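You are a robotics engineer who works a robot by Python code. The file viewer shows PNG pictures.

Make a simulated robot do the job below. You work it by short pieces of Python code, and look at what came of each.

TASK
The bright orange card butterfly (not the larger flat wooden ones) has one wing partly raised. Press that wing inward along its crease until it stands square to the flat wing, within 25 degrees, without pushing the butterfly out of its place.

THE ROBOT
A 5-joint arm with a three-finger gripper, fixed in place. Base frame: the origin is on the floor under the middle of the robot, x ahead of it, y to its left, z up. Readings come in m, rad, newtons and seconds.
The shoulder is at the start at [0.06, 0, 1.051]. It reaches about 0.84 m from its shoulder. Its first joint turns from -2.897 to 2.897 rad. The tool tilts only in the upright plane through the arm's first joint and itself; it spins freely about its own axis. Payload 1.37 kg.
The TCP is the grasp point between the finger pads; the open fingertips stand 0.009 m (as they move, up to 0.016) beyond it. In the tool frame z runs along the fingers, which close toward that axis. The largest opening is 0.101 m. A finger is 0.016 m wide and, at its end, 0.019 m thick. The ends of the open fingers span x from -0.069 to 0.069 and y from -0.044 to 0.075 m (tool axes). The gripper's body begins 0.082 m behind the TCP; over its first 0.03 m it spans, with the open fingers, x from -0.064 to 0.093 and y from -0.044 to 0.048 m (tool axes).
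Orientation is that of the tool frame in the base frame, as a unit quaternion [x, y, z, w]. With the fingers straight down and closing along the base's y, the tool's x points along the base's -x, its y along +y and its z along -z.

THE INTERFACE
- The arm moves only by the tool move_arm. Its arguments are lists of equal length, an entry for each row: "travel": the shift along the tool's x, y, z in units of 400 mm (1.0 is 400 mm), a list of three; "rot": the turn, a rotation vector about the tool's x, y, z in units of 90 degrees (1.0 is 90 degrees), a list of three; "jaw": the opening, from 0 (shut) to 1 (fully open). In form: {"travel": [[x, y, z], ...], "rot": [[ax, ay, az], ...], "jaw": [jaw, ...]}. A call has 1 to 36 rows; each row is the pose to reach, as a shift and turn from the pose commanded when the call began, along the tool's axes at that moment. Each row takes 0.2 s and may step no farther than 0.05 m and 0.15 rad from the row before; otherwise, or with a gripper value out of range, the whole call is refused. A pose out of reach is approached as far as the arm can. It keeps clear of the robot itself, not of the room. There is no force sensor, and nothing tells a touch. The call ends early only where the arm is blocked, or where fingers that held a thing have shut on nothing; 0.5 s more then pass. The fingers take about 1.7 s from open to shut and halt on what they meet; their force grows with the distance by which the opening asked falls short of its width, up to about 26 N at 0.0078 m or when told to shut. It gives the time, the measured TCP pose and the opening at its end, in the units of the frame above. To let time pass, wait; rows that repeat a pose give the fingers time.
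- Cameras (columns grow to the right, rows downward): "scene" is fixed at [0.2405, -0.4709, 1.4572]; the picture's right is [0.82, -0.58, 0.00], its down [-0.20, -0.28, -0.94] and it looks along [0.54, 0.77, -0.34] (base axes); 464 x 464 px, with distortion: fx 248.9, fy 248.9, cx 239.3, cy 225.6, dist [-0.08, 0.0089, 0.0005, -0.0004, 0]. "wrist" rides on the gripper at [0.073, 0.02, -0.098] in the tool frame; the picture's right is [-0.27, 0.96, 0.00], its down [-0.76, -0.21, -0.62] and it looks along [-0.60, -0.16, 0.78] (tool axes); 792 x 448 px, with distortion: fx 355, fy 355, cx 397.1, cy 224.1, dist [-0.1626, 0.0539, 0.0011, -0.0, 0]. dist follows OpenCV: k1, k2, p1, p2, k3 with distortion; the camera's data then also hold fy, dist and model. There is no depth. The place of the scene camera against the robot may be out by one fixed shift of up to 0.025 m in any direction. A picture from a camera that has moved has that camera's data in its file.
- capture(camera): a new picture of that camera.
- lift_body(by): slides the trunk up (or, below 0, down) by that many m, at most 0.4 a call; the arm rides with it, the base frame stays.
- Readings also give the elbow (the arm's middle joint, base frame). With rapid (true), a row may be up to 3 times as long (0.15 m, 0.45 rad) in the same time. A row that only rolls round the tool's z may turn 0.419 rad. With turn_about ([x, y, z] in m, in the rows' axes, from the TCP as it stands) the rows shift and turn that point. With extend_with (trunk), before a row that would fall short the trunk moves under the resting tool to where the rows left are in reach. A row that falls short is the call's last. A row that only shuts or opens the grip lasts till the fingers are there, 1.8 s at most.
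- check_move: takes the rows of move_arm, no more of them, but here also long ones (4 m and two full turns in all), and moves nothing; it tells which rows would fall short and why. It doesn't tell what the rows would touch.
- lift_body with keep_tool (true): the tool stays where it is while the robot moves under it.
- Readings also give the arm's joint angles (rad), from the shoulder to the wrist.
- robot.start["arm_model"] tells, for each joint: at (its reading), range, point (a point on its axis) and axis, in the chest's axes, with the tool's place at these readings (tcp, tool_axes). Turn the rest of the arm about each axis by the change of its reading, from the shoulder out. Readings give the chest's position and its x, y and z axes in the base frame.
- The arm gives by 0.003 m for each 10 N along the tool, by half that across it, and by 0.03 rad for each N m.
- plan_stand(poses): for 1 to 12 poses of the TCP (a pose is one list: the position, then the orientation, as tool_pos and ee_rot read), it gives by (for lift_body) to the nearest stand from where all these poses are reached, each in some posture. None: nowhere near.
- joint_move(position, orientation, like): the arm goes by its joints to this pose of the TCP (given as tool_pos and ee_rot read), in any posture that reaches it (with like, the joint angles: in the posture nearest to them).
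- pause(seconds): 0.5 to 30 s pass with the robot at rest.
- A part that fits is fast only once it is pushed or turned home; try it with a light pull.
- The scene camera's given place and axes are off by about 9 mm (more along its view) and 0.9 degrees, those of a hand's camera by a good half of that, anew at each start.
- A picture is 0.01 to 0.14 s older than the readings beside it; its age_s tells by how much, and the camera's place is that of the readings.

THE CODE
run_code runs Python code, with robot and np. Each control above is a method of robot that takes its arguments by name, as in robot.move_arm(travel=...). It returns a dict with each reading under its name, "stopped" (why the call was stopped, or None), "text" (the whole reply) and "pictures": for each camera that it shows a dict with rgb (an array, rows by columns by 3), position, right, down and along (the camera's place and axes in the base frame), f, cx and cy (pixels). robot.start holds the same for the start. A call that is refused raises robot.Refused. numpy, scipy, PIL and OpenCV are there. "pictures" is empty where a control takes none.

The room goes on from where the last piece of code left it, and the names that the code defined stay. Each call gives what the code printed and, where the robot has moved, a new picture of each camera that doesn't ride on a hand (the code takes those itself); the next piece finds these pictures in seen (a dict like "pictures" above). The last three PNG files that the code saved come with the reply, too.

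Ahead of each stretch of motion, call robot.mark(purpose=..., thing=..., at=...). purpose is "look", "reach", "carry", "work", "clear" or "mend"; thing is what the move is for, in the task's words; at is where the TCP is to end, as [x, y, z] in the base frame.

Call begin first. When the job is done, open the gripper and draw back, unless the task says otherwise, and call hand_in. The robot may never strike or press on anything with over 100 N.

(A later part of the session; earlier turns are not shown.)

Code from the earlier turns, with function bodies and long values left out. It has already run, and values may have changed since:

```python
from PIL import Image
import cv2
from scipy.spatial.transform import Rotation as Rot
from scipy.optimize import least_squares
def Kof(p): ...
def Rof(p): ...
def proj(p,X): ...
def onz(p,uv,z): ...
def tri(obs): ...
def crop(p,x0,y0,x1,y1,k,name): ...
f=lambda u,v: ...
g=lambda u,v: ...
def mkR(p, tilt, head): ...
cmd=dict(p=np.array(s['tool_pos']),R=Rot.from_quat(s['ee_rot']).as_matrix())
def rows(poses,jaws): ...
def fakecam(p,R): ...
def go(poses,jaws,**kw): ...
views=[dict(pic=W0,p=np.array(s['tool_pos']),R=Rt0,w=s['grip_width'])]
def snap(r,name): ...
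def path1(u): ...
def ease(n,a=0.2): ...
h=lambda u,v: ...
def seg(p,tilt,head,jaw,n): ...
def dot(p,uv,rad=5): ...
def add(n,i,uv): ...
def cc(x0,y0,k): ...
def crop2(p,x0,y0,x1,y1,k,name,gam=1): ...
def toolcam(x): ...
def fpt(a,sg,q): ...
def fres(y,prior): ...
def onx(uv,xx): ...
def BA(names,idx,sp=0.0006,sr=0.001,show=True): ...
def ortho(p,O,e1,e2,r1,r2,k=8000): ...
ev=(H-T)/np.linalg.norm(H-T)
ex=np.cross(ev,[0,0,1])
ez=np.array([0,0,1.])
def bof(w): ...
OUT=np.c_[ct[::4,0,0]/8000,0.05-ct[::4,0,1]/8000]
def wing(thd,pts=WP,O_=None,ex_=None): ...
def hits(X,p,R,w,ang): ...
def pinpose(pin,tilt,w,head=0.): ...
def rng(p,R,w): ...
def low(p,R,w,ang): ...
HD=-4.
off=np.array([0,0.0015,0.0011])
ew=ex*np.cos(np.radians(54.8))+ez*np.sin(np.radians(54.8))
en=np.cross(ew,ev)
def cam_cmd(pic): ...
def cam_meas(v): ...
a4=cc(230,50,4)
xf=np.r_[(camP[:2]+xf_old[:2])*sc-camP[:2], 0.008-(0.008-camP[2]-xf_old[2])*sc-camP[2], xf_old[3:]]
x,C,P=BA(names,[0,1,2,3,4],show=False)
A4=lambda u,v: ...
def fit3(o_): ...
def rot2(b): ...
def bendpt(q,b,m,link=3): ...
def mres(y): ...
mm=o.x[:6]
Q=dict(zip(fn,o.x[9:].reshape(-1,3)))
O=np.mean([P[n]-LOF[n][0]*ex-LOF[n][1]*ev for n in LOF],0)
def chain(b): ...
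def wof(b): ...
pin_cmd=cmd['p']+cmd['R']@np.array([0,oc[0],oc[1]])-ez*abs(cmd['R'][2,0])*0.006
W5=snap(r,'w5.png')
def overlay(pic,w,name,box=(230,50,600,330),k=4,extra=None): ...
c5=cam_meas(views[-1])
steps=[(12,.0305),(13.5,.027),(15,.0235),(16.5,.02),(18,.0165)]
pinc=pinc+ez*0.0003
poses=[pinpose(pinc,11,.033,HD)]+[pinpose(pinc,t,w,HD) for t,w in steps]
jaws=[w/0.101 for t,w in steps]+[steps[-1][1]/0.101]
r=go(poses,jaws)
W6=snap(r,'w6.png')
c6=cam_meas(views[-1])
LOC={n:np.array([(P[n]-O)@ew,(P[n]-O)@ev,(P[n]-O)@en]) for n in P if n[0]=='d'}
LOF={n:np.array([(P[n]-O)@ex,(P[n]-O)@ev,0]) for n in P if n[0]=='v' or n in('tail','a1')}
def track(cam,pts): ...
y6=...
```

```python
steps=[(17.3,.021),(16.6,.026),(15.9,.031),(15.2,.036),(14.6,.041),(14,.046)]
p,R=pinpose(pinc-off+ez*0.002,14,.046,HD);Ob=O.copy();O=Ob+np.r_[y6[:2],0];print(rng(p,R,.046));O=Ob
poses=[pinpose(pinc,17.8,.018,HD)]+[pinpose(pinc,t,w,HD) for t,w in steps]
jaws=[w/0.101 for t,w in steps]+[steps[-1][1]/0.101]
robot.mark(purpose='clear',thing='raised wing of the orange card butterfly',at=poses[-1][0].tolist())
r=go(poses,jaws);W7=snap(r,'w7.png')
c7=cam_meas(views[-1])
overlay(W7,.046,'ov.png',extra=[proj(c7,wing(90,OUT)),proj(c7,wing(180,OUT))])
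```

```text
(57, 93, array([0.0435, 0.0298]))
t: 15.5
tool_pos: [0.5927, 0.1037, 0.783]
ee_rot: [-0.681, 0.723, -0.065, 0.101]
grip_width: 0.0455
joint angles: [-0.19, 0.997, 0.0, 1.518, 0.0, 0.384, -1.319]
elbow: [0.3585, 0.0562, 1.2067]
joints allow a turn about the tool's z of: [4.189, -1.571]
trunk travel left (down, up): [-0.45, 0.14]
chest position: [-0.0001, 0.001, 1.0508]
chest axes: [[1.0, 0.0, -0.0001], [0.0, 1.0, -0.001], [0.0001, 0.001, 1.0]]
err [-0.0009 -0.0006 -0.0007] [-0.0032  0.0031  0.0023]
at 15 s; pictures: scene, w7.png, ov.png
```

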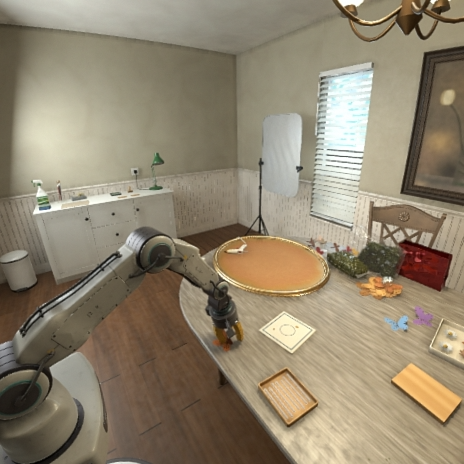

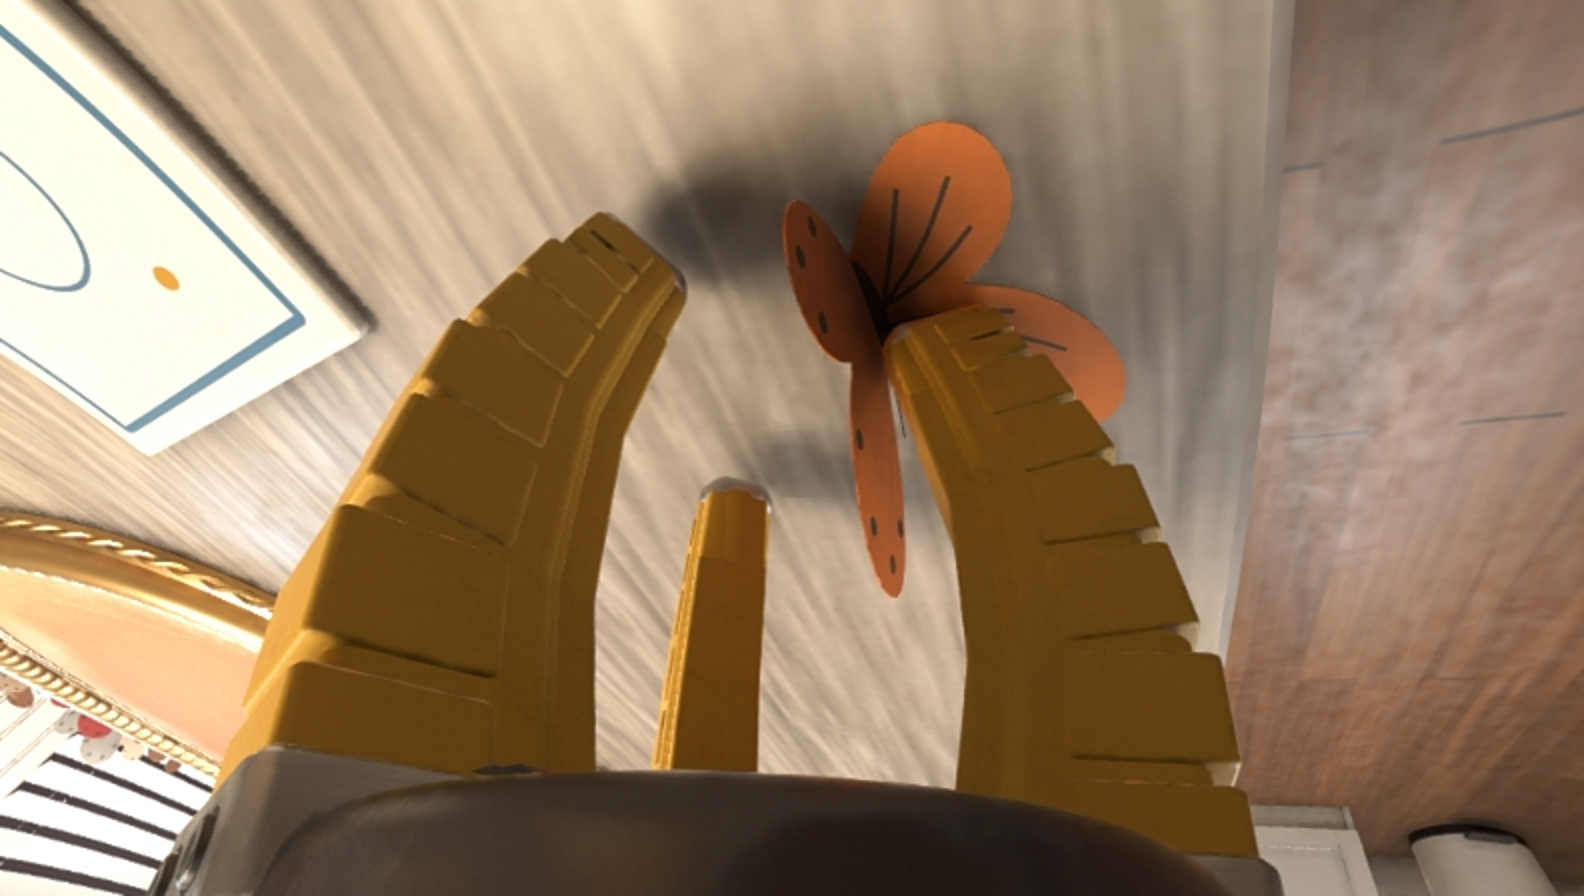

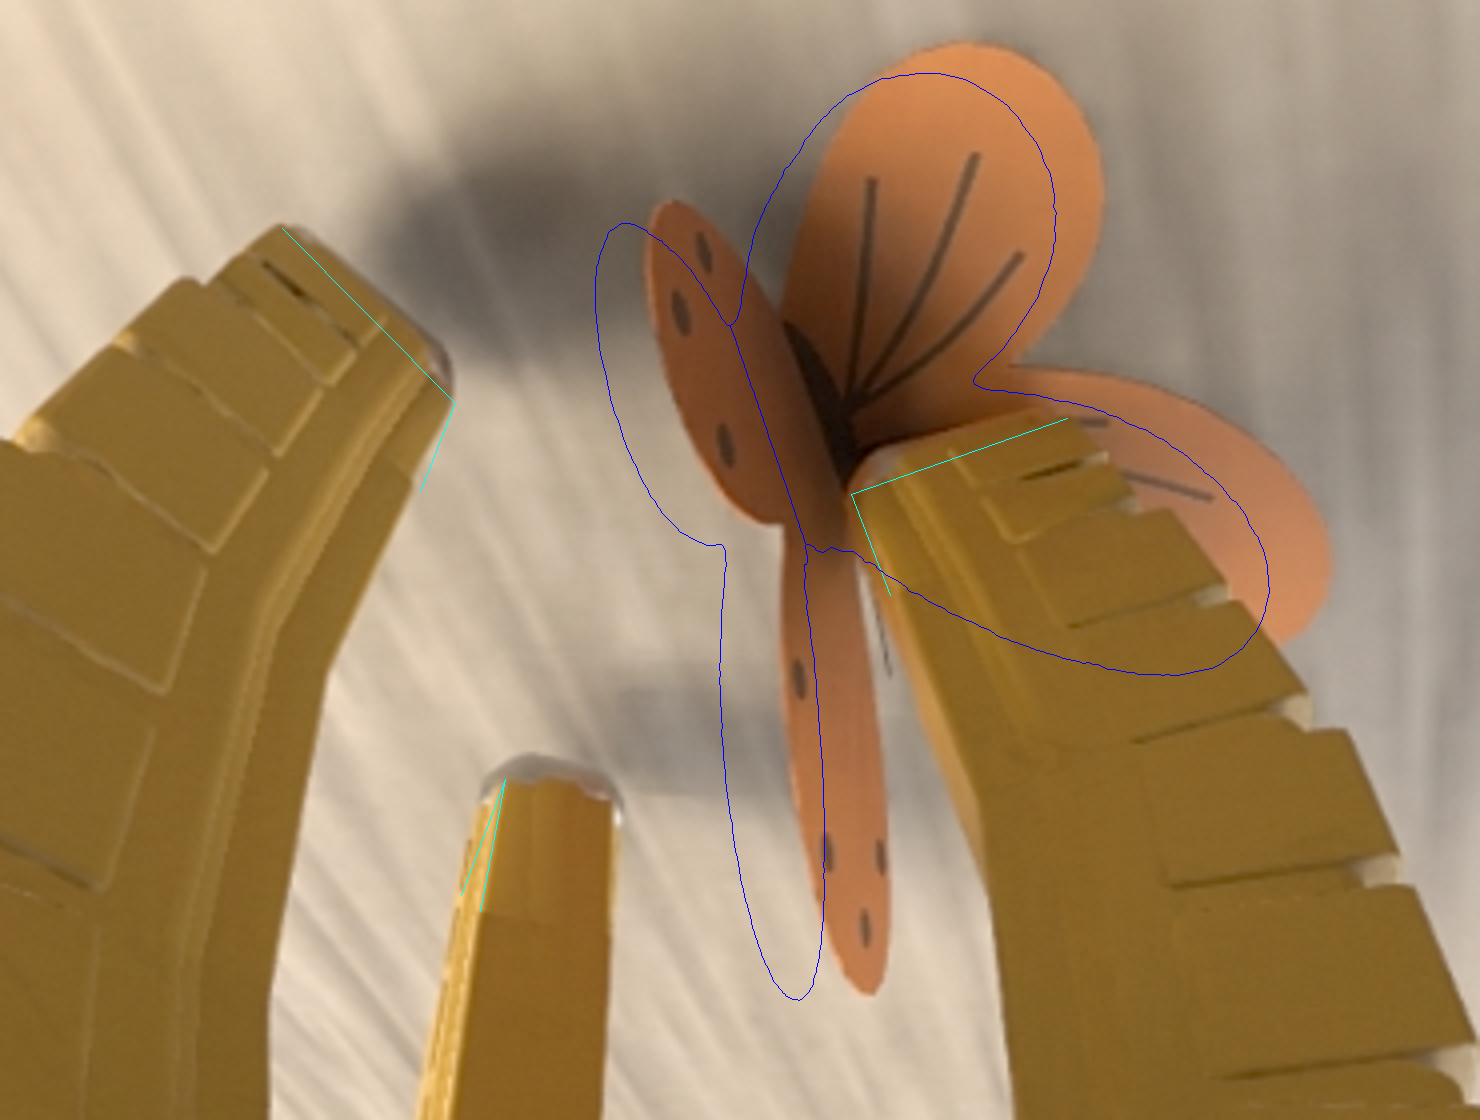

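```python
y7=track(c7,{**{n:a4(*b) for n,b in dict(d1=(881,857),d2=(865,928),d3=(828,852),d4=(799,679),d5=(725,445),d6=(681,313),d7=(704,252),v5=(872,177),v6=(977,153),v7=(1022,253),v1=(1108,423),v2=(1214,498)).items()},'cdot':h(166,278.5),'cc1':h(303,321)})
O7=O+np.r_[y7[:2],0];p0=cmd['p'].copy()
plan=[(-0.0006,0.003,.046),(-0.003,0.007,.046),(-0.006,0.014,.050),(-0.008,0.026,.058),(-0.010,0.043,.068),(-0.013,0.063,.079),(-0.017,0.083,.090),(-0.021,0.101,.101),(-0.024,0.114,.101),(-0.025,0.120,.101)]
poses=[];jaws=[]
for dx,dz,w in plan:
    p=p0+np.array([dx,-0.12*max(0,dz-0.04),dz]);poses.append((p,mkR(p,14,HD)));jaws.append(min(1,w/0.101))
bad=[any(hits(wing(t,O_=O7),p-off,R,min(j*0.101,0.1),a).any() for a in(90,210,-30) for t in (88,92,95)) for (p,R),j in zip(poses,jaws)];print(bad)
if not any(bad[1:]):
    robot.mark(purpose='clear',thing='orange card butterfly',at=poses[-1][0].tolist())
    r=go(poses,jaws);W8=snap(r,'w8.png');c8=cam_meas(views[-1])
    crop2(W8,320,20,520,230,6,'c8.png',0.8)
```

```text
cost 5.3 shift mm [-5.7732 -1.2301 -0.7048] rot deg [0.0572 0.4116 1.6443] wing 91.47798152514598 cam [-0.4002 -0.6408 -0.1848]
[True, False, False, False, False, False, False, False, False, False]
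t: 17.9
tool_pos: [0.5673, 0.0918, 0.9028]
ee_rot: [-0.678, 0.724, -0.068, 0.105]
grip_width: 0.0982
joint angles: [-0.178, 0.693, 0.0, 1.641, 0.0, 0.56, -1.325]
elbow: [0.2994, 0.0445, 1.2888]
joints allow a turn about the tool's z of: [4.189, -1.571]
trunk travel left (down, up): [-0.45, 0.14]
chest position: [0.0, 0.0009, 1.0508]
chest axes: [[1.0, 0.0, -0.0002], [0.0, 1.0, -0.001], [0.0002, 0.001, 1.0]]
err [-0.0013 -0.0029 -0.0009] [ 0.0007 -0.0065 -0.003 ]
at 18 s; pictures: scene, w8.png, c8.png
```

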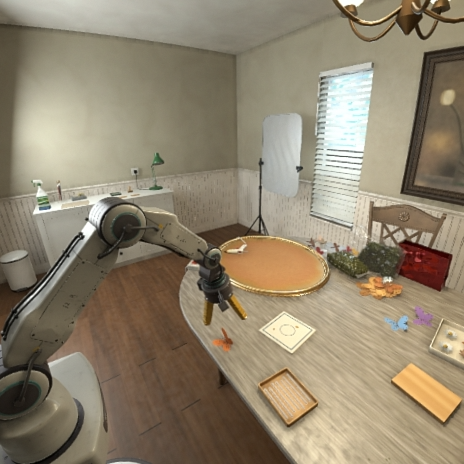

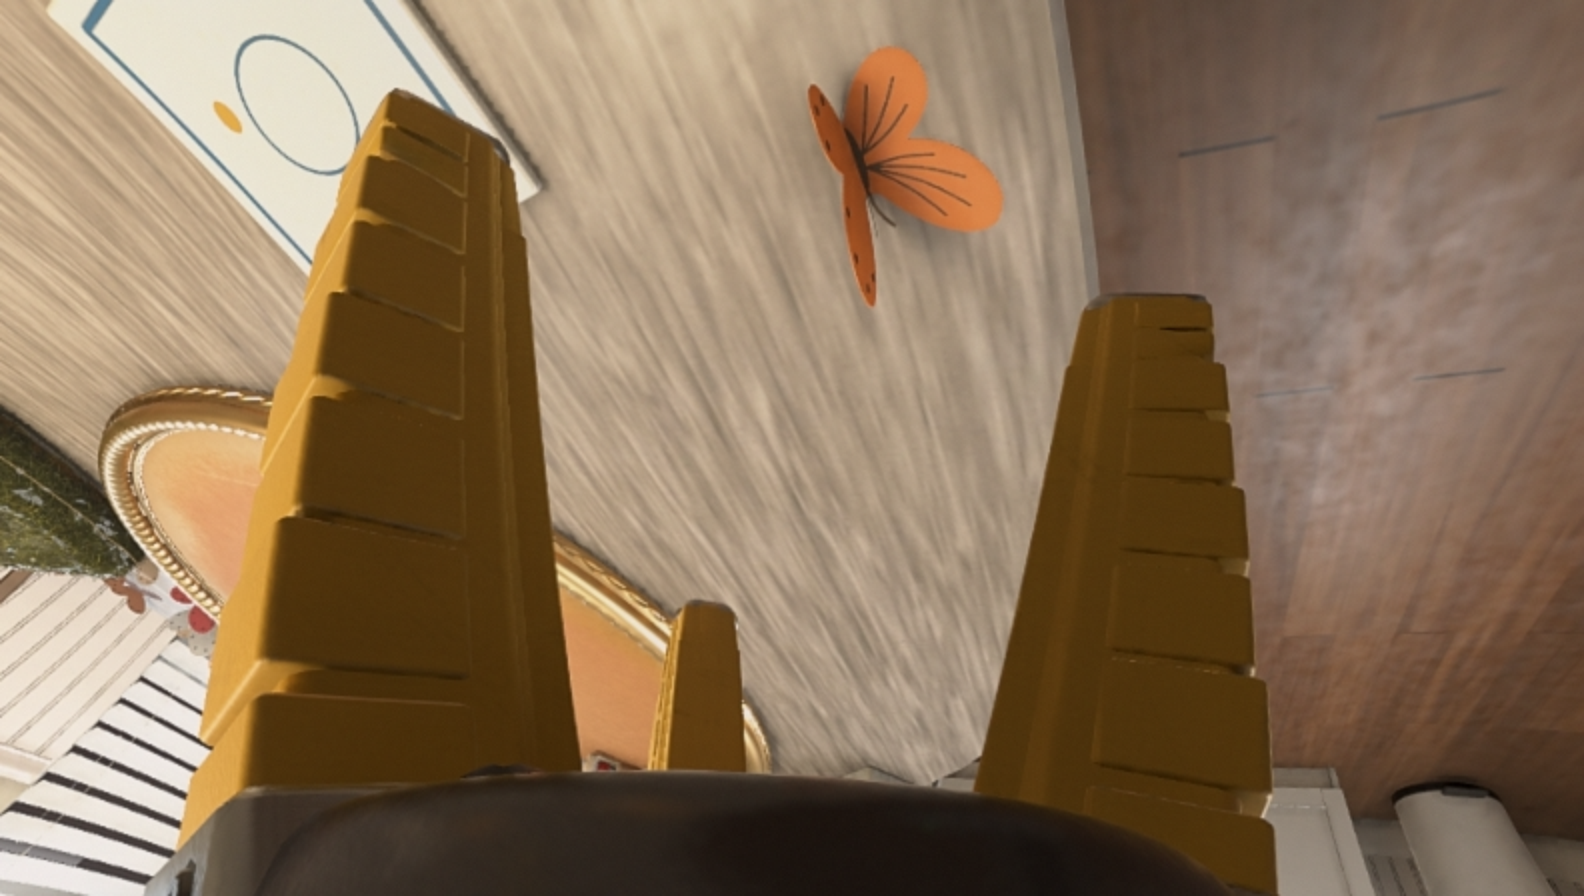

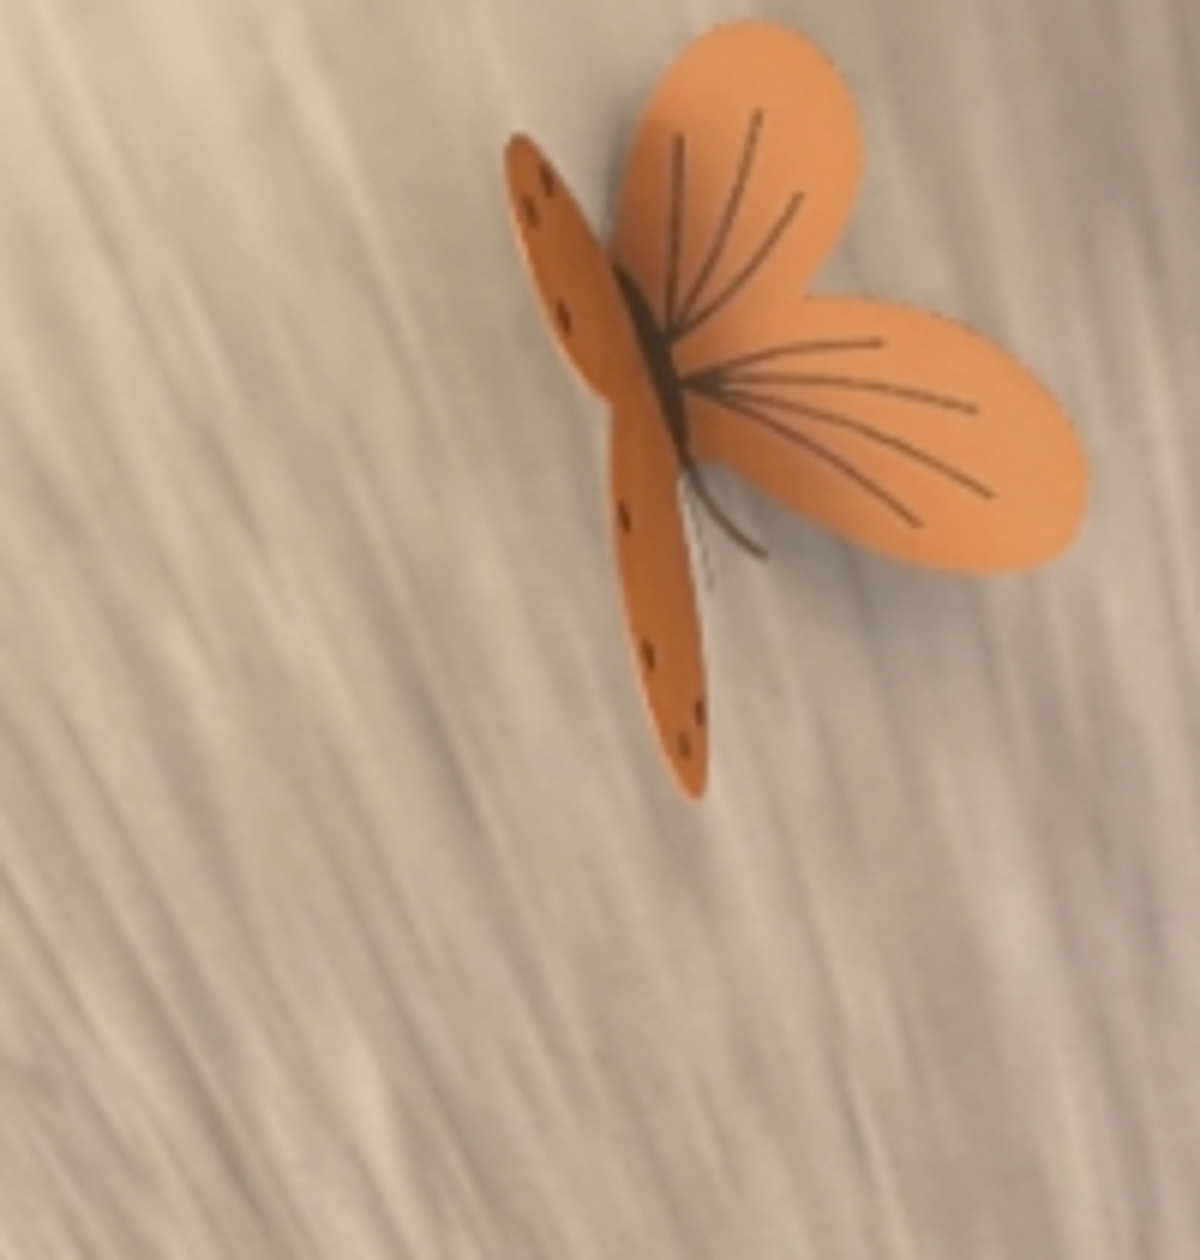

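```python
a8=cc(320,20,6)
y8=track(c8,{n:a8(*b) for n,b in dict(d1=(699,712),d2=(684,745),d3=(648,657),d4=(624,516),d5=(563,317),d6=(529,212),d7=(547,181),v5=(679,132),v6=(759,109),v7=(802,192),v1=(885,343),v2=(979,411),v3=(995,497),v4=(922,526),a1=(767,558)).items()})
```

```text
cost 2.0 shift mm [-5.5093 -0.5993 -0.3857] rot deg [0.244  0.2628 1.71  ] wing 91.12909444042555 cam [0.     0.     0.1388]
at 18 s; pictures: none, as the robot has not moved
```

Request:
hand_in()

```text
Handed in.
```

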